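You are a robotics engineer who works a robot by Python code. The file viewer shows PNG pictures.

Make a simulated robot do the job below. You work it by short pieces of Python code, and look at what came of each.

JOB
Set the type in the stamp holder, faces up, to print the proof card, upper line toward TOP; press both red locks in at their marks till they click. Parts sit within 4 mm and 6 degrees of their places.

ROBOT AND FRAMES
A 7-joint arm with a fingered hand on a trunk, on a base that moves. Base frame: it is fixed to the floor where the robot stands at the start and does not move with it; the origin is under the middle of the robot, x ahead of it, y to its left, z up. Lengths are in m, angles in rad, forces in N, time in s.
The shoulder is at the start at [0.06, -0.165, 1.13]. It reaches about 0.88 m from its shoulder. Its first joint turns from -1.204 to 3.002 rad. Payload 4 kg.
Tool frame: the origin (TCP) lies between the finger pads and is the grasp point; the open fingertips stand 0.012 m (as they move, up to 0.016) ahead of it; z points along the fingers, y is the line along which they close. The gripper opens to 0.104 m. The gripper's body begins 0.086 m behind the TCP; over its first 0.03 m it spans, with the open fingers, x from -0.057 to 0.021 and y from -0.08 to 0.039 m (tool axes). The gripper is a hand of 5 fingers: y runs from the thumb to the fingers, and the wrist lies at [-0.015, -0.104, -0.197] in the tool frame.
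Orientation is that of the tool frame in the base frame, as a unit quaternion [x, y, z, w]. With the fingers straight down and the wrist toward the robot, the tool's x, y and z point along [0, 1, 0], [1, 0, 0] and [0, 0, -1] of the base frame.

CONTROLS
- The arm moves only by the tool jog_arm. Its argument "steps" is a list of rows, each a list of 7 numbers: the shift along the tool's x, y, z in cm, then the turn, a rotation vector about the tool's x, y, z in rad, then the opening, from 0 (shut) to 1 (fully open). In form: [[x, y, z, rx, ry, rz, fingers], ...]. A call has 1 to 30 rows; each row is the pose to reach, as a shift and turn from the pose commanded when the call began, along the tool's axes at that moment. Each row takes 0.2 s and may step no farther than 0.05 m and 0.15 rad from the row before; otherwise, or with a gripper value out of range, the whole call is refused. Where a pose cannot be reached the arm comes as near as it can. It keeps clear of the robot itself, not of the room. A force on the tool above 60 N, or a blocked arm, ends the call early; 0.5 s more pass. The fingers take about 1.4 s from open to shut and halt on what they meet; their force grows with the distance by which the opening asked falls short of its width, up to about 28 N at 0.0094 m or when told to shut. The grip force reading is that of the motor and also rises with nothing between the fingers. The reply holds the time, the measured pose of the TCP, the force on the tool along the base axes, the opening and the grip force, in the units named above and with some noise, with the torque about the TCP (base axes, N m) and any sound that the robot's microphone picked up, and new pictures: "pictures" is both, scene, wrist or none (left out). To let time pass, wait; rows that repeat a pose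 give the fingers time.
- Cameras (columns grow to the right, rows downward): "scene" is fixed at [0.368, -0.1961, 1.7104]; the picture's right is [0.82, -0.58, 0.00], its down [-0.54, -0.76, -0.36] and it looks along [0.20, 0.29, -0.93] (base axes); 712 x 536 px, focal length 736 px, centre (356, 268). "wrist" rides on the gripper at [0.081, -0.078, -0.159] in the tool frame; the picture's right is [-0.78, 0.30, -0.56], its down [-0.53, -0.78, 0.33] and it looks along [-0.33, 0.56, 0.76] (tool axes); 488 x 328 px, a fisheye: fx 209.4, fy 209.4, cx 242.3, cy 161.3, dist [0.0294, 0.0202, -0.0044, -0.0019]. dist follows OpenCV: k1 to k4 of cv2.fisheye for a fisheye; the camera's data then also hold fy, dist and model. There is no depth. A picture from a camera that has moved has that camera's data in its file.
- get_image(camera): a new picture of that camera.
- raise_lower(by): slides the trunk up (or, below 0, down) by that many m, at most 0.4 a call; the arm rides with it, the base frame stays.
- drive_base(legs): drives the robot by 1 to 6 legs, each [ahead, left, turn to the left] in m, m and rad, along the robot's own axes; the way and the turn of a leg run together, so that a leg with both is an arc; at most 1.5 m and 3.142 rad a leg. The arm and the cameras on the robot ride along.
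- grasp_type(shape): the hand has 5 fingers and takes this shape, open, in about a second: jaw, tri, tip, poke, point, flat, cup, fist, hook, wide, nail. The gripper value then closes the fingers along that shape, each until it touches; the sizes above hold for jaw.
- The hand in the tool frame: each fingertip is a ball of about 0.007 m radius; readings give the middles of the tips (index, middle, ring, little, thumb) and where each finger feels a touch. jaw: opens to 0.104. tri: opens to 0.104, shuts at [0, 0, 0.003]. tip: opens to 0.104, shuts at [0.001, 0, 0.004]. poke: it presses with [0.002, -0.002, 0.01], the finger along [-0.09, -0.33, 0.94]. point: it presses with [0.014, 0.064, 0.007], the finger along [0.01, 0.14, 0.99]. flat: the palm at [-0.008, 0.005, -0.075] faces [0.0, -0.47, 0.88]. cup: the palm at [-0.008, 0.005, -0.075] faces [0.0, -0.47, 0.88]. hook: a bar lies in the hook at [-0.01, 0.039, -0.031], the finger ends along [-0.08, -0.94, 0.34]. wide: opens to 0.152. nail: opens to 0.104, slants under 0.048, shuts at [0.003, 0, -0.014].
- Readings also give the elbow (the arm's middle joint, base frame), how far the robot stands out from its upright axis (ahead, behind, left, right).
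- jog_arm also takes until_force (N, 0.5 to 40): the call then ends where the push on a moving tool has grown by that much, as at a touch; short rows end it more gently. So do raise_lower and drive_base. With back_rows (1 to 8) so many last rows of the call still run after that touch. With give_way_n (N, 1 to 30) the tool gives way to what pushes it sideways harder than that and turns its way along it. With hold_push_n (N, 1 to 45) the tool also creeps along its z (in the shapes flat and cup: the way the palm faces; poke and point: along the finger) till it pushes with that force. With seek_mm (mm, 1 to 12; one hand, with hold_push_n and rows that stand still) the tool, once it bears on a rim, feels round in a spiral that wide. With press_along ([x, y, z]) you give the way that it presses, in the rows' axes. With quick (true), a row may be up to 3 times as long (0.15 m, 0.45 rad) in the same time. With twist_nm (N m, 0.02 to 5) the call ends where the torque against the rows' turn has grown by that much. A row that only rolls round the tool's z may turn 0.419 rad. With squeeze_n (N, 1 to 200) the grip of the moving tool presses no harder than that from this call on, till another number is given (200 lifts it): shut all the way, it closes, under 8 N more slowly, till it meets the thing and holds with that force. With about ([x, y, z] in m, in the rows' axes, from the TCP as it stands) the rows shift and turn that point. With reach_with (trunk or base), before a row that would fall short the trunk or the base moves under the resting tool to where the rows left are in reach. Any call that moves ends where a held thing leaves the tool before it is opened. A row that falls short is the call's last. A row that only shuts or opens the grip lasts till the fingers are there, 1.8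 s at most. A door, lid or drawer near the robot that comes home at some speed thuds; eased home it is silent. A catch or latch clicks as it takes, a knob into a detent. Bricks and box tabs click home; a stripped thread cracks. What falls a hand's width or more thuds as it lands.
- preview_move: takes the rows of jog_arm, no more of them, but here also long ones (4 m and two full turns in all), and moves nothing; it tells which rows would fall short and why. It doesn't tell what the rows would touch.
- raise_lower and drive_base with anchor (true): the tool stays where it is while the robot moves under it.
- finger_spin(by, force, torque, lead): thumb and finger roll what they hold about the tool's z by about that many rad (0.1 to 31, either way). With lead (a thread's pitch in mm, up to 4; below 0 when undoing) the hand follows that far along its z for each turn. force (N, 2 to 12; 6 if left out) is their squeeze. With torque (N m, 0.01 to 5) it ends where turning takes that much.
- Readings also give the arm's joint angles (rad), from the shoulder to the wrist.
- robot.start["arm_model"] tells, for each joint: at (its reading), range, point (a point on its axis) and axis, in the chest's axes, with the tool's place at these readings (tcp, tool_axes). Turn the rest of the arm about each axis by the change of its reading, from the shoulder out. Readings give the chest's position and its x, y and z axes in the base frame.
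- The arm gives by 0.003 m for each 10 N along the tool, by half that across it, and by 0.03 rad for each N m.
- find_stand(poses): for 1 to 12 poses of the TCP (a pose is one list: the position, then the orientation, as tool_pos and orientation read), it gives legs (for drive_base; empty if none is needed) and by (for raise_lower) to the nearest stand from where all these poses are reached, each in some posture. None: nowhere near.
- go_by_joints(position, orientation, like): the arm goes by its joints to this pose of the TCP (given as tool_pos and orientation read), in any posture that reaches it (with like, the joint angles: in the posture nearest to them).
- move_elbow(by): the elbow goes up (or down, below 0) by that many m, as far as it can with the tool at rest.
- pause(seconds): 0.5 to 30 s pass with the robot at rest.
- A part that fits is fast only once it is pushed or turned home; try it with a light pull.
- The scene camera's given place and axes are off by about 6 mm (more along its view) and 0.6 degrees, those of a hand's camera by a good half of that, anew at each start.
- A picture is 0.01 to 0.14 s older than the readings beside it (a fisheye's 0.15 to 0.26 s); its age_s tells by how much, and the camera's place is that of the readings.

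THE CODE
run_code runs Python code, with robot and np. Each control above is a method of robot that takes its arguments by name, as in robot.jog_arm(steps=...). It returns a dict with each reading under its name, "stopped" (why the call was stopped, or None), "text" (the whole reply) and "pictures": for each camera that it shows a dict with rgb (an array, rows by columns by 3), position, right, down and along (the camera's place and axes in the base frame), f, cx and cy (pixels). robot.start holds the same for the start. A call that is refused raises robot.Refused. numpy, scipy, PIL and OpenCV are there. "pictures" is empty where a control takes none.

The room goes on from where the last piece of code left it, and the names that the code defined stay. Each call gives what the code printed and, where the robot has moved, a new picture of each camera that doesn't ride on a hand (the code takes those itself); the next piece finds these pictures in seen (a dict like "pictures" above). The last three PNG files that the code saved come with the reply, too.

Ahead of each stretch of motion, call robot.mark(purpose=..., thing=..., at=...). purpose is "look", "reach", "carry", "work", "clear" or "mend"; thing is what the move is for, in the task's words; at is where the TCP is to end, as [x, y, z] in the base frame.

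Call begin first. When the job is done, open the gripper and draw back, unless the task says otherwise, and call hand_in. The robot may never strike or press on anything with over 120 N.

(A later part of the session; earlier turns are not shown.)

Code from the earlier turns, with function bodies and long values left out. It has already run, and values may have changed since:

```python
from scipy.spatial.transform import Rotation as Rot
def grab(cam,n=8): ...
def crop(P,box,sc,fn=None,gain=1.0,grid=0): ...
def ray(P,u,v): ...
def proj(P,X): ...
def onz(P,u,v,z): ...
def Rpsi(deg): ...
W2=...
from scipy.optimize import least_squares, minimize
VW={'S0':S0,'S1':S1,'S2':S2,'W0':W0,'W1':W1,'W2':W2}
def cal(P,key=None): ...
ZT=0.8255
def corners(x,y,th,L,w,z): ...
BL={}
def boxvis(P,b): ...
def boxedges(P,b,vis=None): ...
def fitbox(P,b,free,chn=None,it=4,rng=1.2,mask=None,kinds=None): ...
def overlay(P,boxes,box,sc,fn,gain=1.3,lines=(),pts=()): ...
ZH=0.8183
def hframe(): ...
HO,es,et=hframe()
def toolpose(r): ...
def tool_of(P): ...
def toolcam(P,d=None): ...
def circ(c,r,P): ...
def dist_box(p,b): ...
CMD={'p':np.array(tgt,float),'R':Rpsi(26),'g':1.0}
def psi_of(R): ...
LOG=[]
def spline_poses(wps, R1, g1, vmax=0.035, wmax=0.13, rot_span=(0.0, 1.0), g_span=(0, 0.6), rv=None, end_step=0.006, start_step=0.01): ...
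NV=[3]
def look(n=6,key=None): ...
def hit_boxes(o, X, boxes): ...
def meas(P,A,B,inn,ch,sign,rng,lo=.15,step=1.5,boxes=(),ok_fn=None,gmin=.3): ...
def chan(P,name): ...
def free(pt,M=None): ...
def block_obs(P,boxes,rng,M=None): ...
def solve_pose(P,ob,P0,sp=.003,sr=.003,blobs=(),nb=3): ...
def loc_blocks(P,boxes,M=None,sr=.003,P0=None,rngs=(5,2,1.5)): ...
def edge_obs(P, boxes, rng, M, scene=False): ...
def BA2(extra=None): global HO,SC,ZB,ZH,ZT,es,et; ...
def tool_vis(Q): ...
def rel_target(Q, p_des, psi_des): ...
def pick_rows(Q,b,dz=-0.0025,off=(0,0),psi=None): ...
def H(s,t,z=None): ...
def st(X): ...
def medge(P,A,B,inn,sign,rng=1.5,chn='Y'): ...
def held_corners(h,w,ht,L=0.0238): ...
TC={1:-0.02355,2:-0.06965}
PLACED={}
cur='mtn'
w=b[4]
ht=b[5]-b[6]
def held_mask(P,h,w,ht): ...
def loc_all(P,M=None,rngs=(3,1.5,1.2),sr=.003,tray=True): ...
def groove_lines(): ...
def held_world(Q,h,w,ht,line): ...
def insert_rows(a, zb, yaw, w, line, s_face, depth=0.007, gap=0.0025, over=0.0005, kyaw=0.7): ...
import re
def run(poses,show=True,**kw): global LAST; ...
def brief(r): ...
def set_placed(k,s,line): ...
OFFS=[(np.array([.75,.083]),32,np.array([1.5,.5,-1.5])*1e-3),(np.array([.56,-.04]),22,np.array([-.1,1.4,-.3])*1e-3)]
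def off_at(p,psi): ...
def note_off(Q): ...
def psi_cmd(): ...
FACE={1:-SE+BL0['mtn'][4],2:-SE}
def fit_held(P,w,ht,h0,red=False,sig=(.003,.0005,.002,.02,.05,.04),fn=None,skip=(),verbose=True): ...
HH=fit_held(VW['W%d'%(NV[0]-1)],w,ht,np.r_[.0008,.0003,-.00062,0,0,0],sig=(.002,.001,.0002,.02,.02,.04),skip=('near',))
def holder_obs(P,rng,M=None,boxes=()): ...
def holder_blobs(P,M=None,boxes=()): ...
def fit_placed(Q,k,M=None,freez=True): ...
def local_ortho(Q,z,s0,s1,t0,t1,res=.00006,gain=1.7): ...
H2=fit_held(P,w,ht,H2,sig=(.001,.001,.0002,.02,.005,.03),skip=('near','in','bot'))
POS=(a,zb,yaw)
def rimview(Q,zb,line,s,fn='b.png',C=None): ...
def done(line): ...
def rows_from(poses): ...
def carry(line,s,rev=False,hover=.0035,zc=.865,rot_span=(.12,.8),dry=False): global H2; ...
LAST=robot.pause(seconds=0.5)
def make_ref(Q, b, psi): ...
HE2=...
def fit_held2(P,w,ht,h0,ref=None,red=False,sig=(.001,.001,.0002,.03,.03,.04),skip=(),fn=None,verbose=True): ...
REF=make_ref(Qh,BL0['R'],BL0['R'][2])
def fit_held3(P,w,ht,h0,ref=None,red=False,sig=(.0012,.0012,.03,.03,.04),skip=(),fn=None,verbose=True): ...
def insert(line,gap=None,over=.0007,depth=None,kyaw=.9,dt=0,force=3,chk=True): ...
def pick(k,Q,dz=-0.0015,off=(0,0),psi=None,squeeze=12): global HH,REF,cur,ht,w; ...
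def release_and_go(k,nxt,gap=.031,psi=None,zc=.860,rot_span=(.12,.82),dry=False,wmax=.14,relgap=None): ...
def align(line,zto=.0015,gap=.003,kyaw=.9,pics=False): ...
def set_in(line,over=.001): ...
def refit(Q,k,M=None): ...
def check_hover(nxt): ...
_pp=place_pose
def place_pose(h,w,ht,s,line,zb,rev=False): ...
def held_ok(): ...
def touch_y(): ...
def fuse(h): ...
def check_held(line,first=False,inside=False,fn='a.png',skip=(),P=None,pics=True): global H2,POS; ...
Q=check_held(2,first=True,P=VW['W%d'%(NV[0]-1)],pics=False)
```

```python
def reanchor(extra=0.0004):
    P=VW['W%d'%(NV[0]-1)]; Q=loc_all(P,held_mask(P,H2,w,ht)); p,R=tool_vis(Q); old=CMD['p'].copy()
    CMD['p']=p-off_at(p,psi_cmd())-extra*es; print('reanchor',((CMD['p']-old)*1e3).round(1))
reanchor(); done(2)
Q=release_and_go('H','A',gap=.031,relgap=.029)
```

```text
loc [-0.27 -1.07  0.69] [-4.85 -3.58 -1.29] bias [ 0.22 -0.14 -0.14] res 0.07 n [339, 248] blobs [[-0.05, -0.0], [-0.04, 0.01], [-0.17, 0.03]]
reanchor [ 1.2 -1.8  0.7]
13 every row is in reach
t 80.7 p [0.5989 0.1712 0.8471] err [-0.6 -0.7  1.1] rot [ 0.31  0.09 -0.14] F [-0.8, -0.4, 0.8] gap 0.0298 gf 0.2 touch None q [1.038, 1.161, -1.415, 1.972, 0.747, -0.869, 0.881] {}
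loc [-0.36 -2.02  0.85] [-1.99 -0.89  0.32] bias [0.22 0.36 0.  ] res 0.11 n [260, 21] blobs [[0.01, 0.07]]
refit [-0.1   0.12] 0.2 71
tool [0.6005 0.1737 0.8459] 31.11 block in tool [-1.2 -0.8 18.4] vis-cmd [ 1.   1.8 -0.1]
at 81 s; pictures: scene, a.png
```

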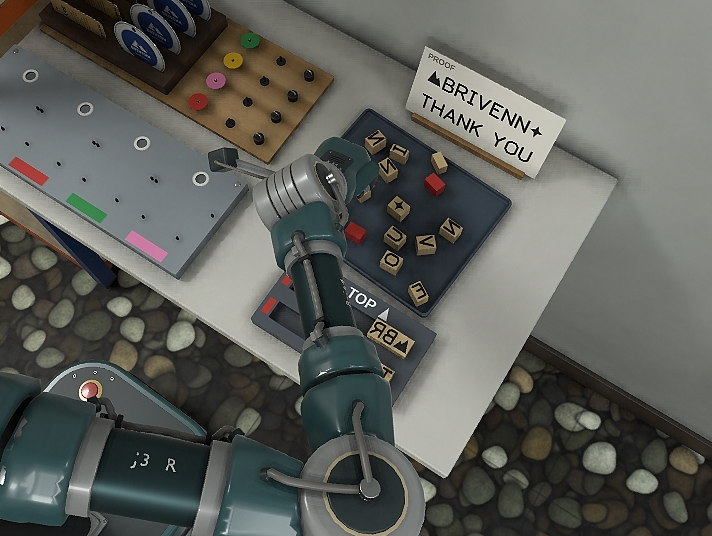

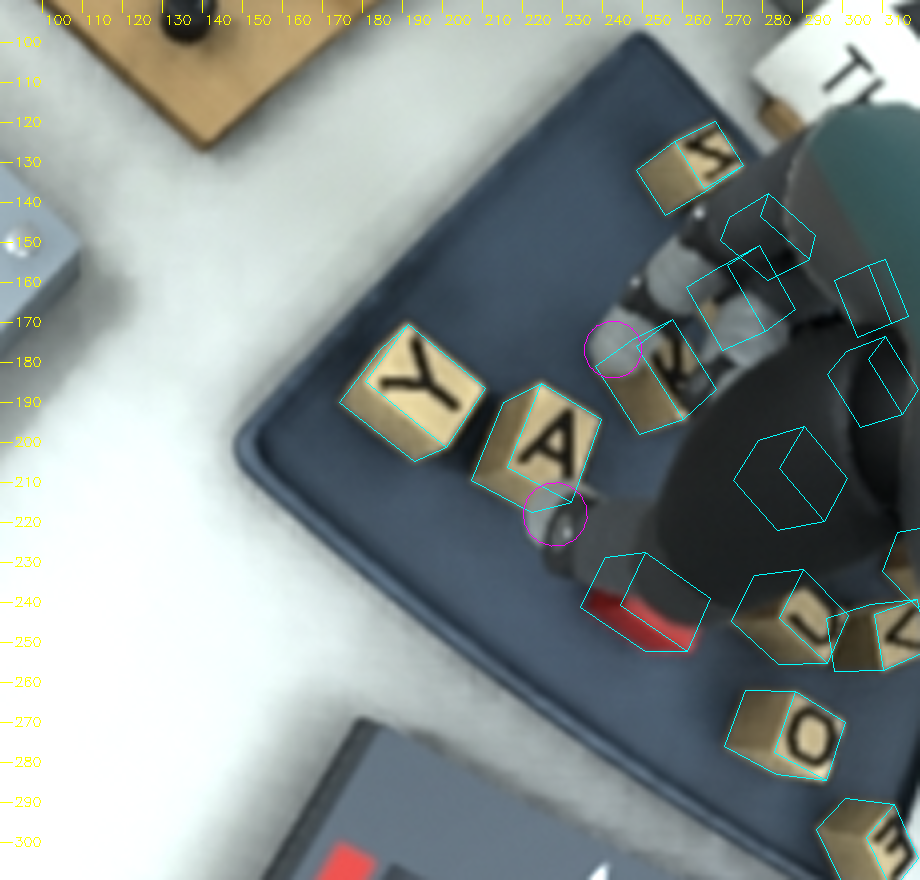

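```python
def set_in(line,over=.0017):
    a,zb,yaw=POS
    if abs(a[1]-TC[line])>.0010 or abs(yaw)>2.2: align(line)
    a,zb,yaw=POS
    if abs(a[1]-TC[line])>.0011 or abs(yaw)>2: print('still off'); return None
    e=a[1]-TC[line]
    r=insert(line,over=over,dt=.0001+.15*e)
    a,zb,yaw=POS
    if r['stopped'] and zb-ZH<-.002: reanchor()
    print('IN' if zb-ZH<-.002 else 'NOT IN'); return r
Q=pick('A',Q)
if held_ok():
    Q=carry(2,FACE[2]+w/2+.004,hover=.003)
    if Q is not None and held_ok(): r=set_in(2)
```

```text
corr [ -0.4  -1.5 -19.9] -0.04
t 83.1 p [0.5987 0.1698 0.8261] err [-0.3 -0.6  0. ] rot [ 0.31  0.09 -0.1 ] F [-0.5, 0.8, -0.3] gap 0.0206 gf 12.0 touch [[0.0003, 0.0115, 0.0032], [-0.0003, -0.0121, 0.0017]] q [0.997, 1.147, -1.422, 1.943, 0.7, -0.833, 0.901] {}
loc [-1.2  -1.8   1.26] [-3.88  4.6  -0.24] bias [0.14 0.72 0.  ] res 0.07 n [202, 15] blobs []
expected [ 0.11  0.61 -2.9 ] vis-cmd [ 0.8  1.6 -1.5]
held top [-0.42  0.33 -2.9 ] rot [0.88 0.26 0.03] bottom [-0.32  0.01 18.01] bias [0.254 0.164 0.006] photo 2.8 bot1:28/0.28 vert1:16/0.20 nvert1:4/0.47 botn1:5/0.42 botn2:3/0.42 in1:9/0.50 topr1:18/0.10 topf2:9/-0.12
13 every row is in reach
t 86.0 p [ 0.504  -0.0253  0.8402] err [-0.2 -0.2 -0.5] rot [0.51 0.35 0.06] F [0.1, 0.1, -0.2] gap 0.0208 gf 12.0 touch [[-0.001, 0.0116, 0.0036], [0.0, -0.0117, 0.0039]] q [0.922, 1.77, -1.592, 2.201, 0.581, -0.48, 1.028] {}
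held top [-0.53  0.3  -2.9 ] rot [ 0.77  0.23 -0.41] bottom [-0.44  0.02 18.01] bias [0.221 0.156 0.006] photo 2.8 bot1:28/0.20 vert1:16/0.29 nvert1:9/0.11 botn1:5/0.22 botn2:4/0.57 topr1:7/0.20 topf1:3/-0.01 topf2:14/-0.11
touch y -0.18 vis y 0.21 -> dy 0.20
loc [-0.58 -1.9   0.48] [-5.79 -1.39 -1.32] bias [ 0.21 -0.14 -0.13] res 0.08 n [293, 219] blobs [[-0.02, -0.01], [-0.03, 0.03], [-0.11, 0.02]]
block bottom: s -39.59 (right face -49.02, left -30.17) t off -0.49  z over rim 3.57 yaw 0.38 | vis-cmd [-0.5  1.5 -0.5]
tool s,t,z [-39.11 -70.23] 22.0 cmd [-40.69 -70.29] 22.47 face -52.69
STOPPED stopped in row 7: the force on the tool changed by as much as was asked; the commanded pose now lies on the row's line, as far along as the tool got
t 88.3 p [ 0.5068 -0.0281  0.8312] err [0.7 0.2 0.4] rot [0.64 0.12 0.41] F [-1.2, 2.7, 1.6] gap 0.0208 gf 12.2 touch [[0.0004, 0.012, 0.0043], [-0.0001, -0.0122, 0.0028]] q [0.92, 1.756, -1.618, 2.173, 0.534, -0.457, 1.063] {}
held top [-0.39  0.52 -2.5 ] rot [ 0.46 -0.5  -0.73] bottom [-0.58  0.35 18.42] bias [0.247 0.098 0.006] photo 3.2 vert1:15/0.29 nvert1:5/0.31 in1:1/1.11 topr1:2/0.35 topf1:2/-0.19 topf2:13/-0.10
loc [ 0.91 -1.58  0.24] [-5.31 -2.56 -1.57] bias [ 0.21 -0.14 -0.13] res 0.08 n [287, 229] blobs [[-0.02, -0.01], [-0.05, 0.03], [-0.1, -0.03]]
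block bottom: s -43.41 (right face -52.83, left -33.98) t off 0.36  z over rim -6.82 yaw 0.63 | vis-cmd [-0.3  1.4 -1. ]
tool s,t,z [-43.02 -69.56] 11.61 cmd [-44.4  -69.77] 12.57 face -52.69
loc [ 0.91 -1.58  0.24] [-5.31 -2.56 -1.57] bias [ 0.21 -0.14 -0.13] res 0.08 n [287, 229] blobs [[-0.02, -0.01], [-0.05, 0.03], [-0.1, -0.03]]
reanchor [ 0.3 -0.6 -0.2]
IN
at 88 s; pictures: scene, a.png, b.png
```

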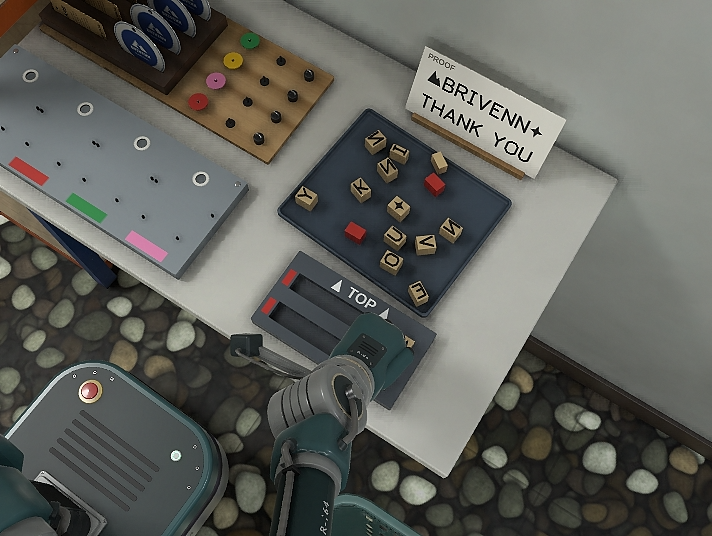

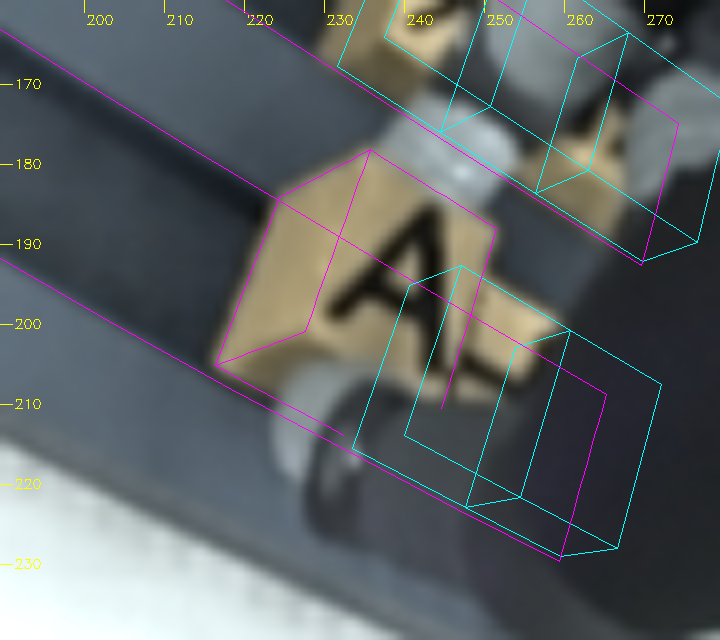

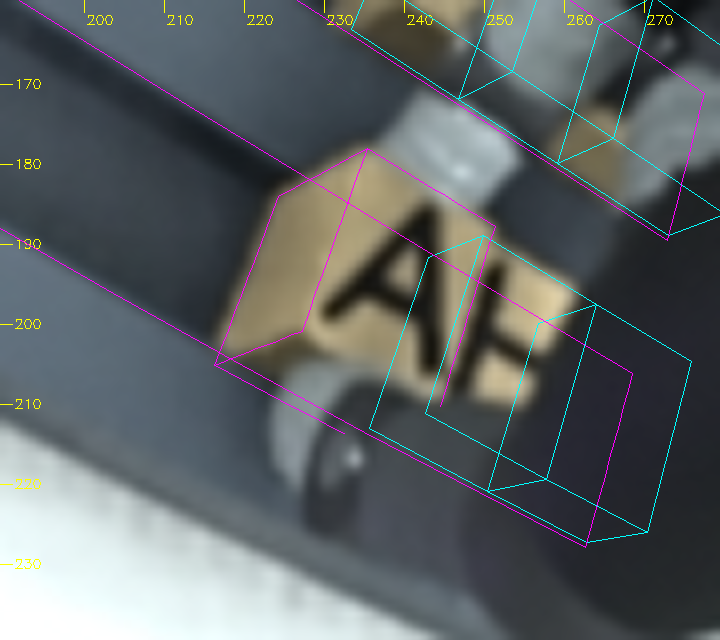

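```python
done(2)
Q=release_and_go('A','N1',gap=.031,relgap=.029)
```

```text
15 every row is in reach
t 93.1 p [0.7051 0.2184 0.8485] err [-0.9  1.1  2.3] rot [0.73 0.25 0.32] F [-0.2, 0.5, -0.1] gap 0.0319 gf 0.0 touch None q [1.126, 0.813, -1.374, 1.583, 0.658, -1.175, 1.255] {}
loc [-0.64 -2.24  1.8 ] [-1.26  2.47 -0.1 ] bias [0.13 0.   0.  ] res 0.19 n [275, 0] blobs []
refit [-0.02 -0.32] 1.03 58
tool [0.7077 0.2196 0.8462] 1.73 block in tool [-1.3 -0.7 18.8] vis-cmd [1.7 2.3 0. ]
at 93 s; pictures: scene, a.png
```

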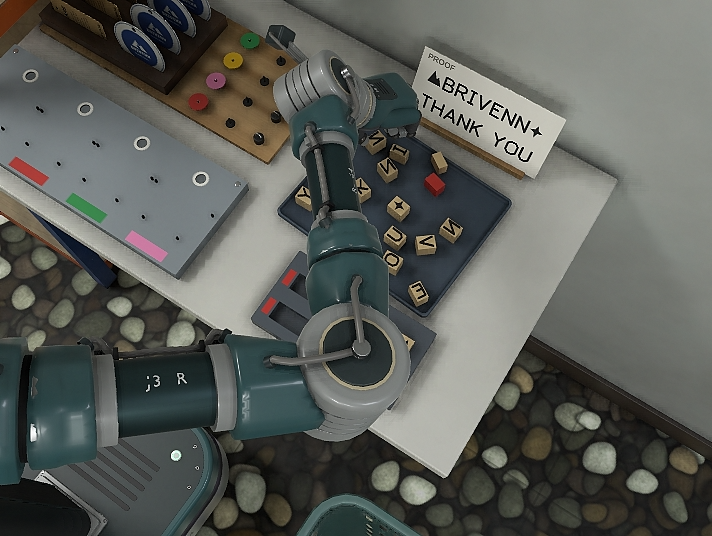

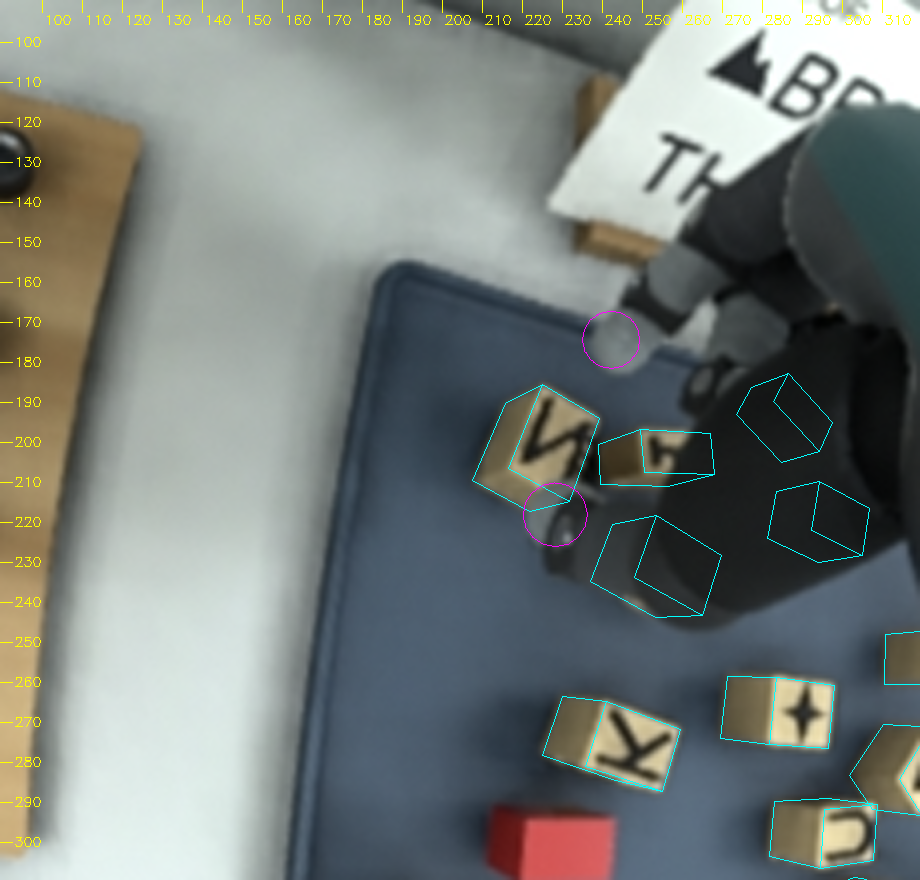

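```python
CMD['R']=Rot.from_rotvec(np.radians([.6,.05,.35])).as_matrix()@CMD['R']; CMD['p']=CMD['p']+[0,.0005,.001]; OFFS[-1]=(OFFS[-1][0],OFFS[-1][1],OFFS[-1][2]-[0,.0005,.001])
def rel_target(Q,p_des,psi_des):
    p,R=tool_vis(Q); d=((psi_des-psi_of(R))+180)%360-180
    return CMD['p']+(np.array(p_des)-p),Rpsi(psi_of(CMD['R'])+d)
Q=pick('N1',Q,psi=1.8)
if held_ok():
    Q=carry(2,FACE[2]+w/2+.004,hover=.003)
    if Q is not None and held_ok(): r=set_in(2,over=.0014)
```

```text
corr [ -1.1  -1.1 -20.3] 0.07
t 95.4 p [0.7024 0.2165 0.8283] err [-2.6 -0.2  1.4] rot [0.16 0.33 0.06] F [0.4, 0.3, -0.2] gap 0.0215 gf 12.3 touch [[0.0013, 0.0107, 0.0046], [-0.0001, -0.0127, 0.0015]] q [1.094, 0.799, -1.382, 1.562, 0.621, -1.155, 1.271] {}
loc [-0.15 -2.03  2.59] [-0.95 -1.52 -0.8 ] bias [0.13 0.   0.  ] res 0.17 n [199, 0] blobs []
expected [-0.4   1.77 -0.55] vis-cmd [ 0.2  2.1 -0. ]
held top [-0.42 -0.26 -0.55] rot [ 0.07  0.64 -2.19] bottom [-0.19 -0.29 20.37] bias [0.181 0.06  0.005] photo 2.7 bot1:28/0.18 vert1:9/0.10 vert2:6/0.19 botn2:7/-0.00 topf2:14/-0.64
15 every row is in reach
t 98.5 p [ 0.4962 -0.007   0.8436] err [-1.8  0.7  1.4] rot [0.1  0.35 0.05] F [0.0, -0.3, 0.3] gap 0.0211 gf 11.5 touch [[-0.0002, 0.0107, 0.0038], [0.0001, -0.0128, 0.0023]] q [0.874, 1.752, -1.539, 2.257, 0.518, -0.557, 1.115] {}
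held top [-0.78 -0.31 -0.55] rot [-0.24  0.39 -1.12] bottom [-0.64 -0.23 20.37] bias [ 0.143  0.093 -0.002] photo 3.4 bot1:28/0.20 vert1:15/0.09 nvert1:7/0.41 botn1:7/0.02 topf2:11/-0.31
touch y -1.03 vis y -0.30 -> dy 0.03
loc [ 0.35 -2.2  -0.8 ] [-5.06 -2.48 -2.3 ] bias [ 0.21 -0.15 -0.11] res 0.08 n [244, 193] blobs [[-0.04, 0.03], [-0.04, 0.05], [-0.11, 0.1]]
block bottom: s -20.81 (right face -29.69, left -11.92) t off -1.34  z over rim 4.70 yaw 0.43 | vis-cmd [-1.7  1.5  1.1]
tool s,t,z [-20.19 -70.54] 25.12 cmd [-22.26 -69.49] 23.98 face -33.84
t 99.3 p [ 0.4979 -0.0072  0.8401] err [-1.8  1.1  1.1] rot [0.1  0.35 0.44] F [-0.5, 0.4, -0.4] gap 0.0211 gf 11.9 touch [[-0.0002, 0.0112, 0.0038], [-0.0006, -0.0131, 0.002]] q [0.874, 1.742, -1.543, 2.246, 0.51, -0.557, 1.122] {}
held top [-0.8  -0.28 -0.49] rot [ 0.1   0.34 -0.99] bottom [-0.68 -0.32 20.43] bias [ 0.143  0.158 -0.001] photo 3.4 bot1:28/0.20 vert1:15/0.09 nvert1:7/0.30 botn1:6/0.01 botn2:3/0.71 topf2:9/-0.71
loc [ 0.2  -1.39 -0.4 ] [-7.31 -3.13 -0.89] bias [ 0.23 -0.13 -0.13] res 0.07 n [245, 195] blobs [[-0.04, 0.02], [-0.04, 0.03], [-0.1, 0.07]]
block bottom: s -21.49 (right face -30.38, left -12.61) t off 0.57  z over rim 1.95 yaw 0.28 | vis-cmd [-1.3  2.2  1.6]
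tool s,t,z [-20.84 -68.51] 22.37 cmd [-23.41 -68.15] 20.78 face -33.84
t 101.0 p [ 0.4987 -0.0112  0.8321] err [-2.5  1.7  2.6] rot [0.17 0.44 0.11] F [-1.4, 2.2, 0.3] gap 0.0211 gf 12.1 touch [[0.0006, 0.0098, 0.0035], [0.0002, -0.0125, 0.0015]] q [0.867, 1.733, -1.562, 2.224, 0.475, -0.536, 1.152] {}
held top [-0.63 -0.3  -0.49] rot [ 0.25  1.46 -1.7 ] bottom [-0.1  -0.4  20.42] bias [0.163 0.112 0.003] photo 3.8 vert1:16/0.07 topf2:6/-0.58
loc [-0.51 -2.14  0.85] [-9.03 -1.95  0.16] bias [ 0.23 -0.14 -0.1 ] res 0.07 n [247, 204] blobs [[0.0, -0.0], [-0.03, 0.04], [-0.15, 0.03]]
block bottom: s -24.42 (right face -33.31, left -15.54) t off 0.02  z over rim -7.25 yaw 0.58 | vis-cmd [-1.8  3.4  1.8]
tool s,t,z [-24.41 -68.96] 13.16 cmd [-28.27 -68.53] 11.33 face -33.84
IN
at 101 s; pictures: scene, a.png, b.png
```

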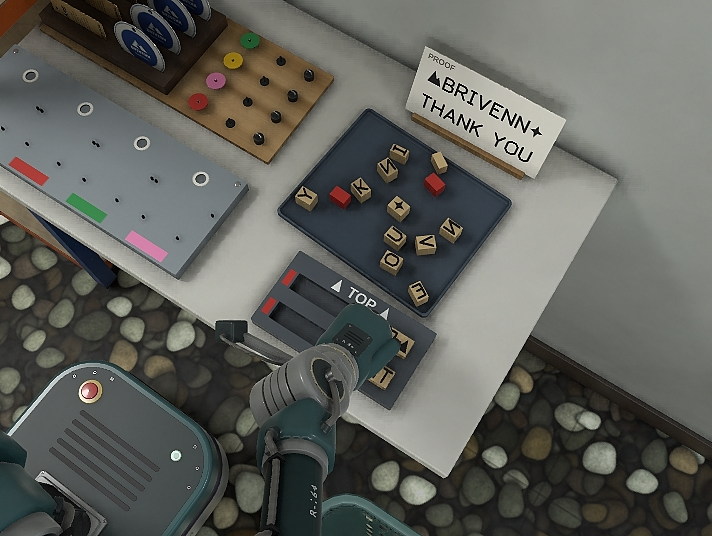

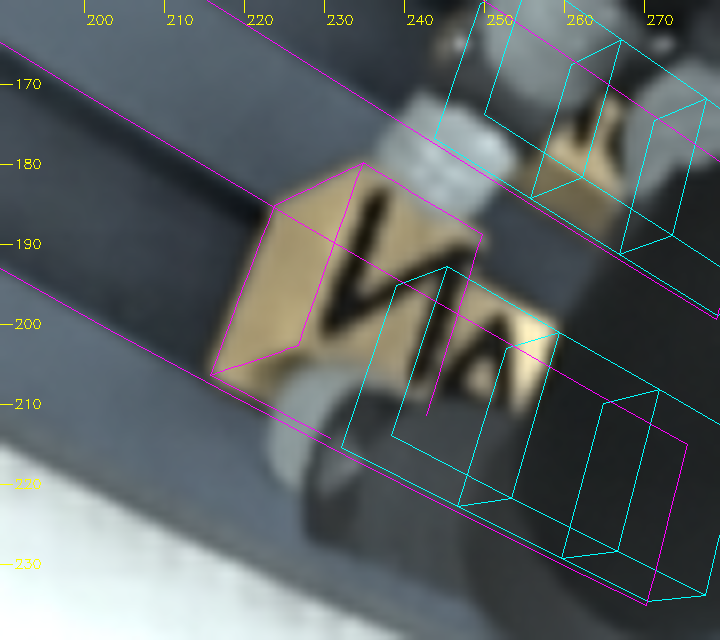

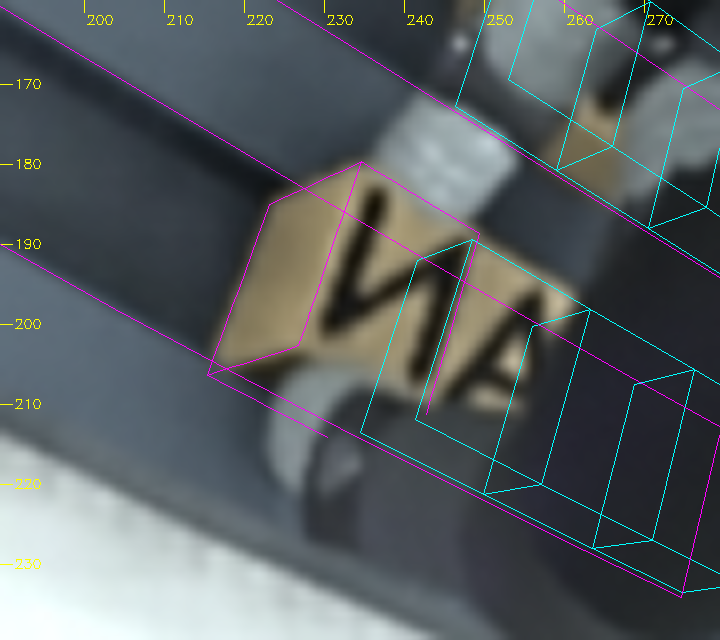

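```python
Sx=cal(grab('scene',8))
b=BL['L1'].copy(); X=onz(Sx,340,193.5,ZT); b[:2]=X[:2]; print(X)
crop(Sx,(290,160,390,240),12,'b.png',1.3,10)
for k in BL:
    if k=='L1': continue
    c,e=fitbox(Sx,BL[k],[0,1,2]); print(k,((c[:2]-BL[k][:2])*1e3).round(1),(c[2]-BL[k][2]).round(1),round(e,2))
overlay(Sx,list(BL.values())+[np.r_[b[:6],ZH] for b in PLACED.values()],(245,105,520,415),4,'a.png',lines=groove_lines())
for tx in LOG[-6:-4]: print(tx)
```

```text
[0.6177 0.1759 0.8275]
I [-0.1 -0.2] -0.7 0.11
N2 [-0.1 -0.1] 0.5 0.19
K [-0.1 -0.2] -0.1 0.11
Y [-0.  -0.1] 0.4 0.1
star [-0.1 -0.1] 0.1 0.1
U [-0.1 -0. ] -0.8 0.1
blank [-0.1 -0.1] 0.6 0.1
L2 [-0. -0.] 0.2 0.1
N3 [-0.  -0.2] -0.3 0.19
V [-0.1 -0. ] 0.6 0.2
O [-0.2 -0.1] 0.3 0.1
E [-0.   0.1] -0.1 0.1
time: 89.6
tool_pos: [0.5066, -0.0286, 0.8291]
orientation: [0.561, 0.828, 0.003, -0.005]
wrist_force: [0.4, -0.2, 0.0]
mean force: [-0.27, 0.8, -0.03]
ft_torque: [0.02, 0.02, 0.03]
finger_gap: 0.0281
gripper_force: 0.0
shape: tip
fingertips: [[0.0005, 0.0193, 0.0037], [-0.0079, -0.0033, -0.055], [-0.0242, -0.0053, -0.0645], [-0.037, -0.0077, -0.0694], [-0.0001, -0.022, 0.0038]]
joint angles: [0.92, 1.756, -1.618, 2.173, 0.534, -0.459, 1.065]
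elbow: [0.2357, -0.2659, 1.224]
joints allow a turn about the tool's z of: [2.269, -0.175]
trunk travel left (down, up): [-0.691, 0.219]
robot x, y, heading: [0.0376, 0.1969, 0.356]
stands out: [0.407, 0.24, 0.24, 0.572]
chest position: [0.0379, 0.1929, 1.196]
chest axes: [[0.9365, 0.3507, -0.0007], [-0.3507, 0.9365, 0.0039], [0.002, -0.0034, 1.0]]
time: 93.1
tool_pos: [0.7051, 0.2184, 0.8485]
orientation: [0.697, 0.717, 0.003, -0.006]
wrist_force: [-0.2, 0.5, -0.1]
ft_torque: [0.02, 0.02, -0.01]
finger_gap: 0.0319
gripper_force: 0.0
shape: tip
fingertips: [[0.0012, 0.0235, 0.0036], [-0.0088, -0.0038, -0.0486], [-0.0251, -0.0066, -0.054], [-0.0351, -0.0089, -0.0619], [-0.0001, -0.023, 0.0029]]
joint angles: [1.126, 0.813, -1.374, 1.583, 0.658, -1.175, 1.255]
elbow: [0.442, -0.0767, 1.0961]
joints allow a turn about the tool's z of: [2.094, -2.269]
trunk travel left (down, up): [-0.691, 0.219]
robot x, y, heading: [0.0375, 0.197, 0.356]
stands out: [0.683, 0.24, 0.24, 0.475]
chest position: [0.0398, 0.1958, 1.1977]
chest axes: [[0.9365, 0.3508, -0.0028], [-0.3508, 0.9365, 0.0028], [0.0036, -0.0016, 1.0]]
at 101 s; pictures: b.png, a.png
```

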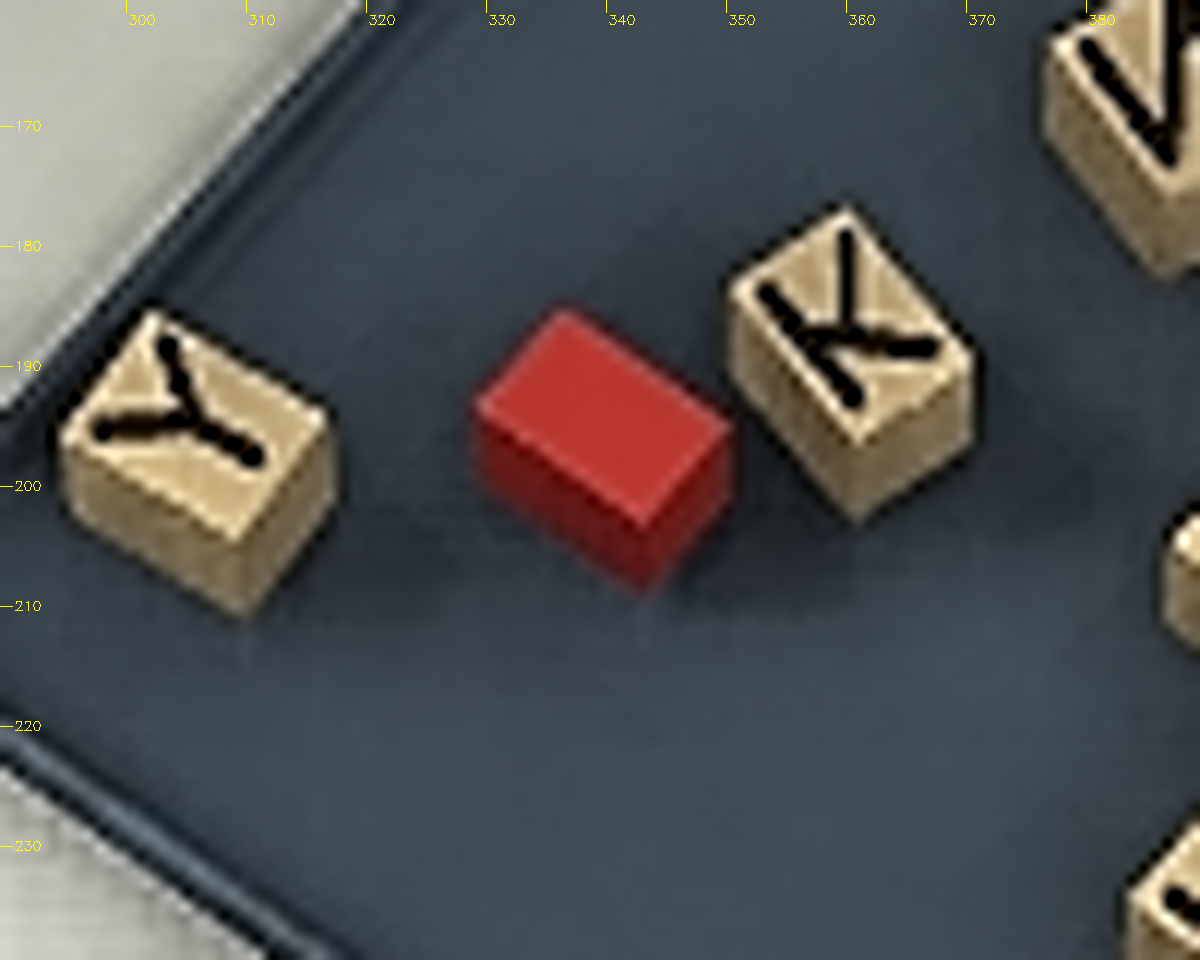

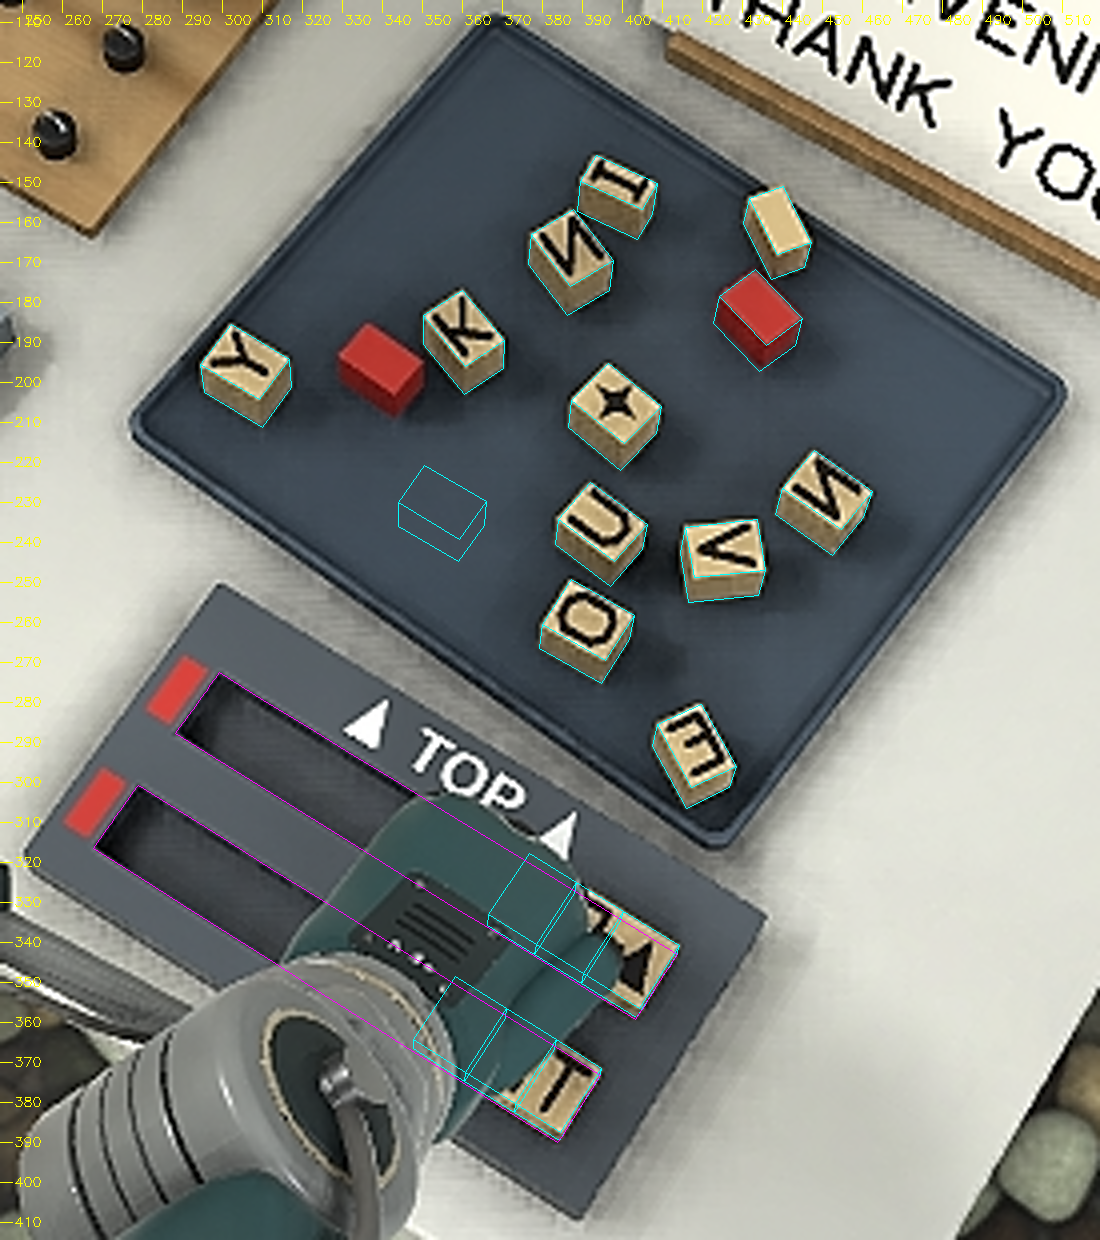

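```python
c12=lambda x,y:(290+x/12-.5,160+y/12-.5)
X=np.array([onz(Sx,*c12(*u),BL['L1'][5]) for u in((565,307),(733,428),(643,524),(475,405))]); d=X[0]-X[1]
b=BL['L1'].copy(); b[:2]=X.mean(0)[:2]; b[2]=np.degrees(np.arctan2(d[1],d[0])); b,e=fitbox(Sx,b,[0,1,2]); print(b,e); BL['L1']=b
T=toolcam(W2)
for uv in[(222.5,212),(224,219),(228,227),(238,229),(250,233)]:
    d=ray(T,*uv); print(uv,[((T['position']+d*(x-T['position'][0])/d[0])*1e3).round(1) for x in(0,.004,.007)])
def scene_check(tol=.0012):
    Sx=cal(grab('scene',3)); out=[]
    for k,b in BL.items():
        uv=proj(Sx,np.array([b[0],b[1],b[5]])+np.array([[0,0,0]])); C=proj(Sx,corners(*b[:3],b[3]*.8,b[4]*.8,b[5])); cols=np.array([Sx['rgb'][int(round(v)),int(round(u))] for u,v in C])
        if ((cols[:,0]-cols[:,2])>15).sum()<2: out.append(k+'?'); continue
        try:
            c,e=fitbox(Sx,b,[0,1,2],it=2)
            if np.linalg.norm(c[:2]-b[:2])>tol or abs(c[2]-b[2])>3: out.append('%s moved %s'%(k,((c[:3]-b[:3])*[1e3,1e3,1]).round(1)))
        except Exception as ex: out.append(k+'!')
    print('scene check:',out)
scene_check()
release_and_go('N1','I',gap=.031,relgap=.029,dry=True)
```

```text
[  0.6174   0.1761 107.3997   0.0241   0.016    0.8256   0.8065] 0.09330826182174666
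(222.5, 212) [array([  0. , -14.6,  19. ]), array([  4. , -18. ,   9.8]), array([  7. , -20.6,   2.9])]
(224, 219) [array([  0. , -23.1,  10.3]), array([  4. , -26.1,   1.5]), array([  7. , -28.3,  -5.1])]
(228, 227) [array([  0. , -32.1,  -2.8]), array([  4. , -34.7, -10.8]), array([  7. , -36.5, -16.9])]
(238, 229) [array([  0. , -35.4, -20. ]), array([  4. , -37.7, -27.2]), array([  7. , -39.4, -32.6])]
(250, 233) [array([  0. , -39.9, -37.7]), array([  4., -42., -44.]), array([  7. , -43.5, -48.7])]
scene check: []
20 every row is in reach
at 101 s; pictures: scene
```

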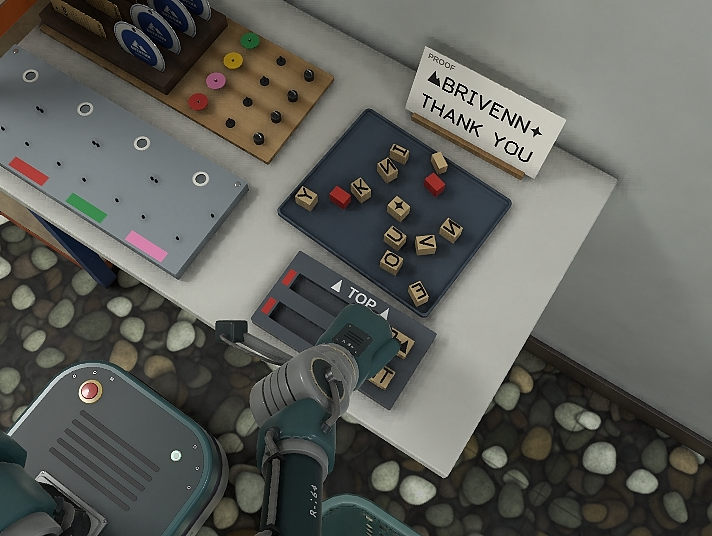

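```python
CMD['p']=CMD['p']+[-.0012,.0005,.002]   # bookkeeping only: bring my record of the commanded pose in line with the readings
for i in(-1,): OFFS[i]=(OFFS[i][0],OFFS[i][1],OFFS[i][2]-[-.0012,.0005,.002])
done(2)
Q=release_and_go('N1','I',gap=.031,relgap=.029); scene_check()
```

```text
20 every row is in reach
t 107.2 p [0.7203 0.1854 0.8457] err [-0.9  0.6  0. ] rot [0.11 0.03 0.23] F [-0.7, -0.9, -0.3] gap 0.033 gf 0.2 touch None q [1.239, 0.545, -1.253, 0.545, 1.946, -1.515, -1.78] {}
loc [ 0.64  1.56 -1.38] [-5.81 -1.31 -0.69] bias [0.29 0.18 0.3 ] res 0.18 n [574, 31] blobs [[-0.5, 0.11]]
refit [-0.2  -0.27] -1.02 59
tool [0.7222 0.183  0.8453] 116.99 block in tool [-1.4  0.8 17.8] vis-cmd [ 1.1 -1.8 -0.4]
scene check: ['N2?', 'K?', 'star?', 'U?', 'blank?', 'L2?']
at 107 s; pictures: scene, a.png
```

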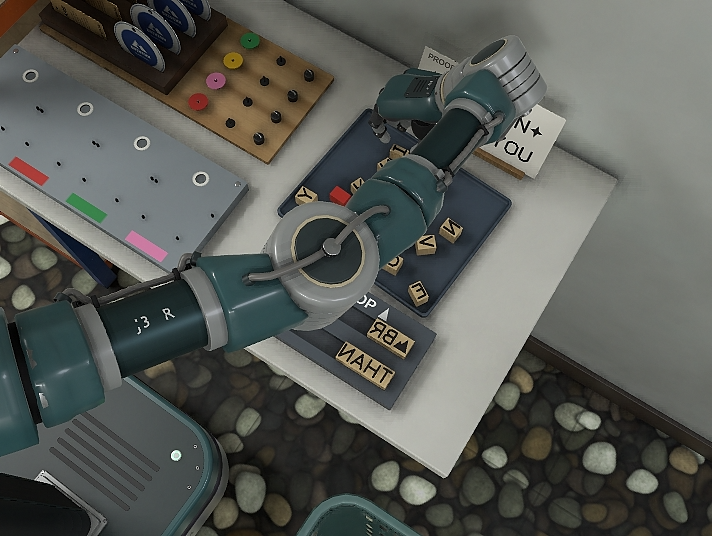

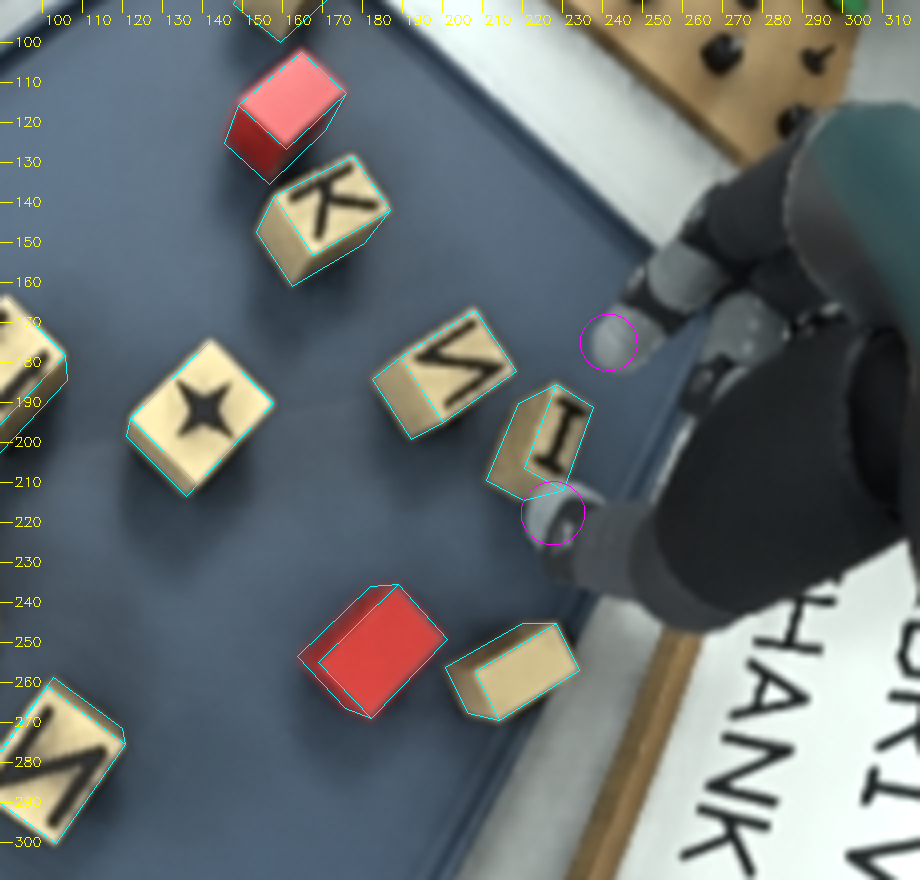

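```python
def set_in(line,over=.0015,depth=None):
    a,zb,yaw=POS
    if abs(a[1]-TC[line])>.0010 or abs(yaw)>2.2: align(line)
    a,zb,yaw=POS
    if abs(a[1]-TC[line])>.0011 or abs(yaw)>2: print('still off'); return None
    e=a[1]-TC[line]
    if depth is not None: depth=min(depth,H2[2]+ht-.0121)
    r=insert(line,over=over,dt=.0001+.25*e,depth=depth,force=3.5)
    a,zb,yaw=POS
    if r['stopped'] and zb-ZH<-.002: reanchor()
    print('IN' if zb-ZH<-.002 else 'NOT IN'); return r
Q=pick('I',Q,dz=-.001,psi=116.3)
if held_ok():
    Q=carry(1,FACE[1]+w/2+.004,hover=.003)
    if Q is not None and held_ok(): r=set_in(1,depth=.005)
scene_check()
```

```text
corr [  1.    1.1 -18.8] -0.69
t 109.4 p [0.7227 0.1851 0.8251] err [ 0.6 -0.8 -1.8] rot [0.28 0.3  0.34] F [0.2, -0.5, 0.3] gap 0.0208 gf 12.1 touch [[0.0001, 0.0116, 0.0041], [0.0009, -0.0131, 0.003]] q [1.223, 0.492, -1.244, 0.44, 1.937, -1.508, -1.838] {}
loc [-0.88  0.13  0.56] [-8.16 -0.98 -4.34] bias [0.3  0.47 0.  ] res 0.12 n [613, 14] blobs []
expected [ 0.43 -0.06 -2.19] vis-cmd [ 1.3 -1.3 -1.6]
held top [ 0.48 -0.57 -2.19] rot [-0.06  0.02 -0.53] bottom [ 0.49 -0.55 18.73] bias [0.212 0.182 0.002] photo 3.1 bot1:28/0.21 vert1:13/0.21 vert2:2/0.01 nvert1:6/0.05 botn1:4/0.10 botn2:1/0.30 in1:16/0.75 topr1:18/0.10 topf2:3/0.20
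20 every row is in reach
t 114.4 p [0.5401 0.0101 0.841 ] err [-1.   2.2 -0.1] rot [0.06 0.09 0.3 ] F [-0.1, 0.6, 0.3] gap 0.0195 gf 11.8 touch [[0.0011, 0.0119, 0.0041], [0.0013, -0.0129, 0.0025]] q [0.815, 1.634, -1.393, 2.143, 0.653, -0.593, 1.0] {}
held top [ 0.94  0.1  -2.19] rot [ 0.57  1.27 -0.31] bottom [ 1.4  -0.1  18.72] bias [0.271 0.219 0.   ] photo 3.9 bot1:28/0.30 vert1:16/0.29 nvert1:5/0.20 botn1:4/0.21 botn2:2/0.51 topf2:2/-0.10
touch y -0.63 vis y 0.05 -> dy 0.05
loc [ 0.1  -1.32 -0.15] [-4.26 -1.74 -0.98] bias [ 0.23 -0.14 -0.13] res 0.07 n [276, 222] blobs [[0.03, -0.0], [0.01, 0.01], [-0.01, 0.05]]
block bottom: s -20.26 (right face -26.09, left -14.43) t off -0.51  z over rim 3.31 yaw 0.34 | vis-cmd [-1.1  2.1 -0.7]
tool s,t,z [-21.62 -23.91] 22.14 cmd [-23.99 -23.71] 22.89 face -31.98
STOPPED stopped in row 7: the force on the tool changed by as much as was asked; the commanded pose now lies on the row's line, as far along as the tool got
t 116.7 p [0.5431 0.0037 0.8333] err [-0.6  1.   0.5] rot [0.1  0.35 0.09] F [-0.6, 3.0, 0.5] gap 0.0202 gf 12.4 touch [[0.0003, 0.0105, 0.0036], [0.001, -0.0129, 0.0022]] q [0.803, 1.627, -1.401, 2.114, 0.642, -0.569, 1.007] {}
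held top [ 1.    0.59 -2.08] rot [ 0.57  1.62 -1.38] bottom [ 1.59  0.37 18.83] bias [ 0.266  0.172 -0.001] photo 3.4 vert1:16/0.30 topf2:2/-0.30
loc [-1.53 -1.34  1.78] [-6.58 -2.92 -0.19] bias [ 0.22 -0.17 -0.12] res 0.07 n [282, 253] blobs [[-0.0, -0.0], [-0.03, 0.01], [-0.04, 0.03]]
block bottom: s -26.76 (right face -32.58, left -20.93) t off 1.45  z over rim -5.31 yaw 0.91 | vis-cmd [ 0.3  1.7 -1.1]
tool s,t,z [-28.4  -22.35] 13.52 cmd [-29.85 -23.23] 14.58 face -31.98
loc [-1.53 -1.34  1.78] [-6.58 -2.92 -0.19] bias [ 0.22 -0.17 -0.12] res 0.07 n [282, 253] blobs [[-0.0, -0.0], [-0.03, 0.01], [-0.04, 0.03]]
reanchor [ 1.1 -0.6 -0.2]
IN
scene check: []
at 125 s; pictures: scene, a.png, b.png
```

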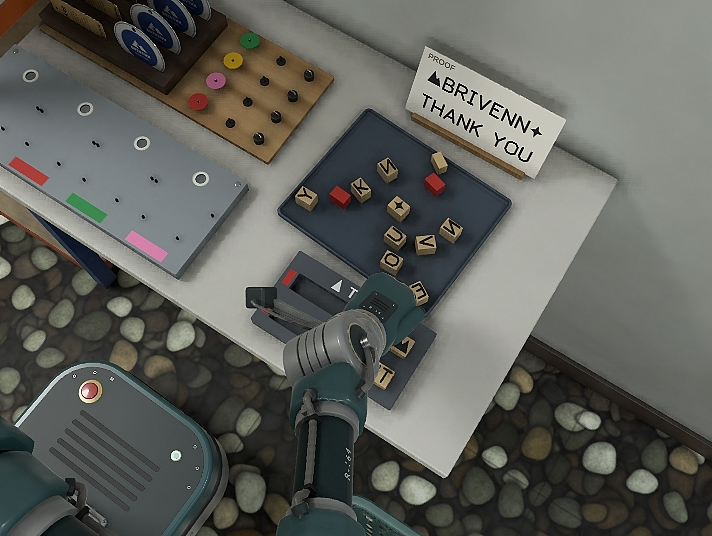

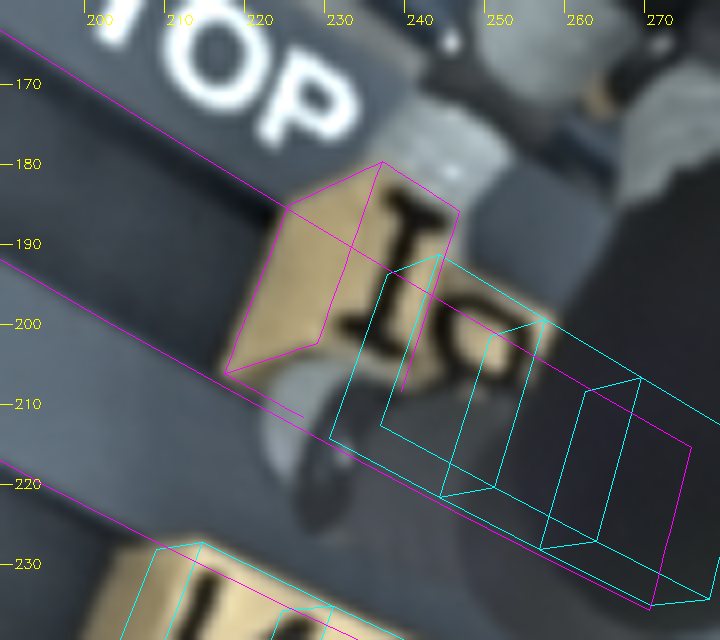

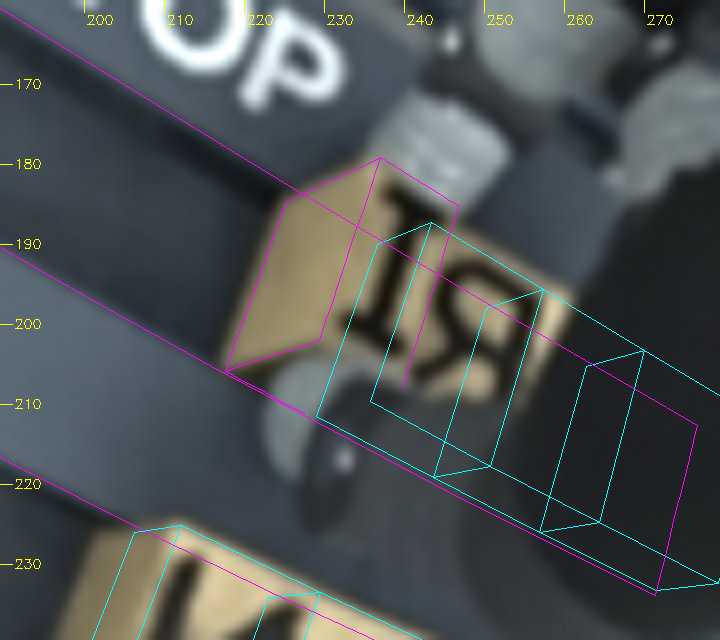

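```python
P=look(); Q=check_held(1,inside=True,P=P)
crop(P,(190,160,280,250),12,'b.png',1.6,10)
g=robot.get_image(camera='wrist'); print(g['text'])
```

```text
held top [ 0.83  0.77 -2.08] rot [ 0.87  2.34 -1.84] bottom [ 1.68  0.43 18.82] bias [ 0.278  0.181 -0.   ] photo 3.2 vert1:16/0.32 topr1:1/0.90 topf2:2/-0.09
loc [-1.54 -1.38  1.75] [-6.62 -2.79 -0.18] bias [ 0.22 -0.15 -0.11] res 0.07 n [281, 254] blobs [[0.01, -0.0], [-0.01, 0.0], [-0.06, 0.02]]
block bottom: s -26.85 (right face -32.68, left -21.02) t off 1.49  z over rim -5.31 yaw 1.36 | vis-cmd [-0.7  2.1 -0.9]
tool s,t,z [-28.57 -22.37] 13.51 cmd [-30.81 -22.49] 14.42 face -31.98
taken
at 126 s; pictures: a.png, b.png
```

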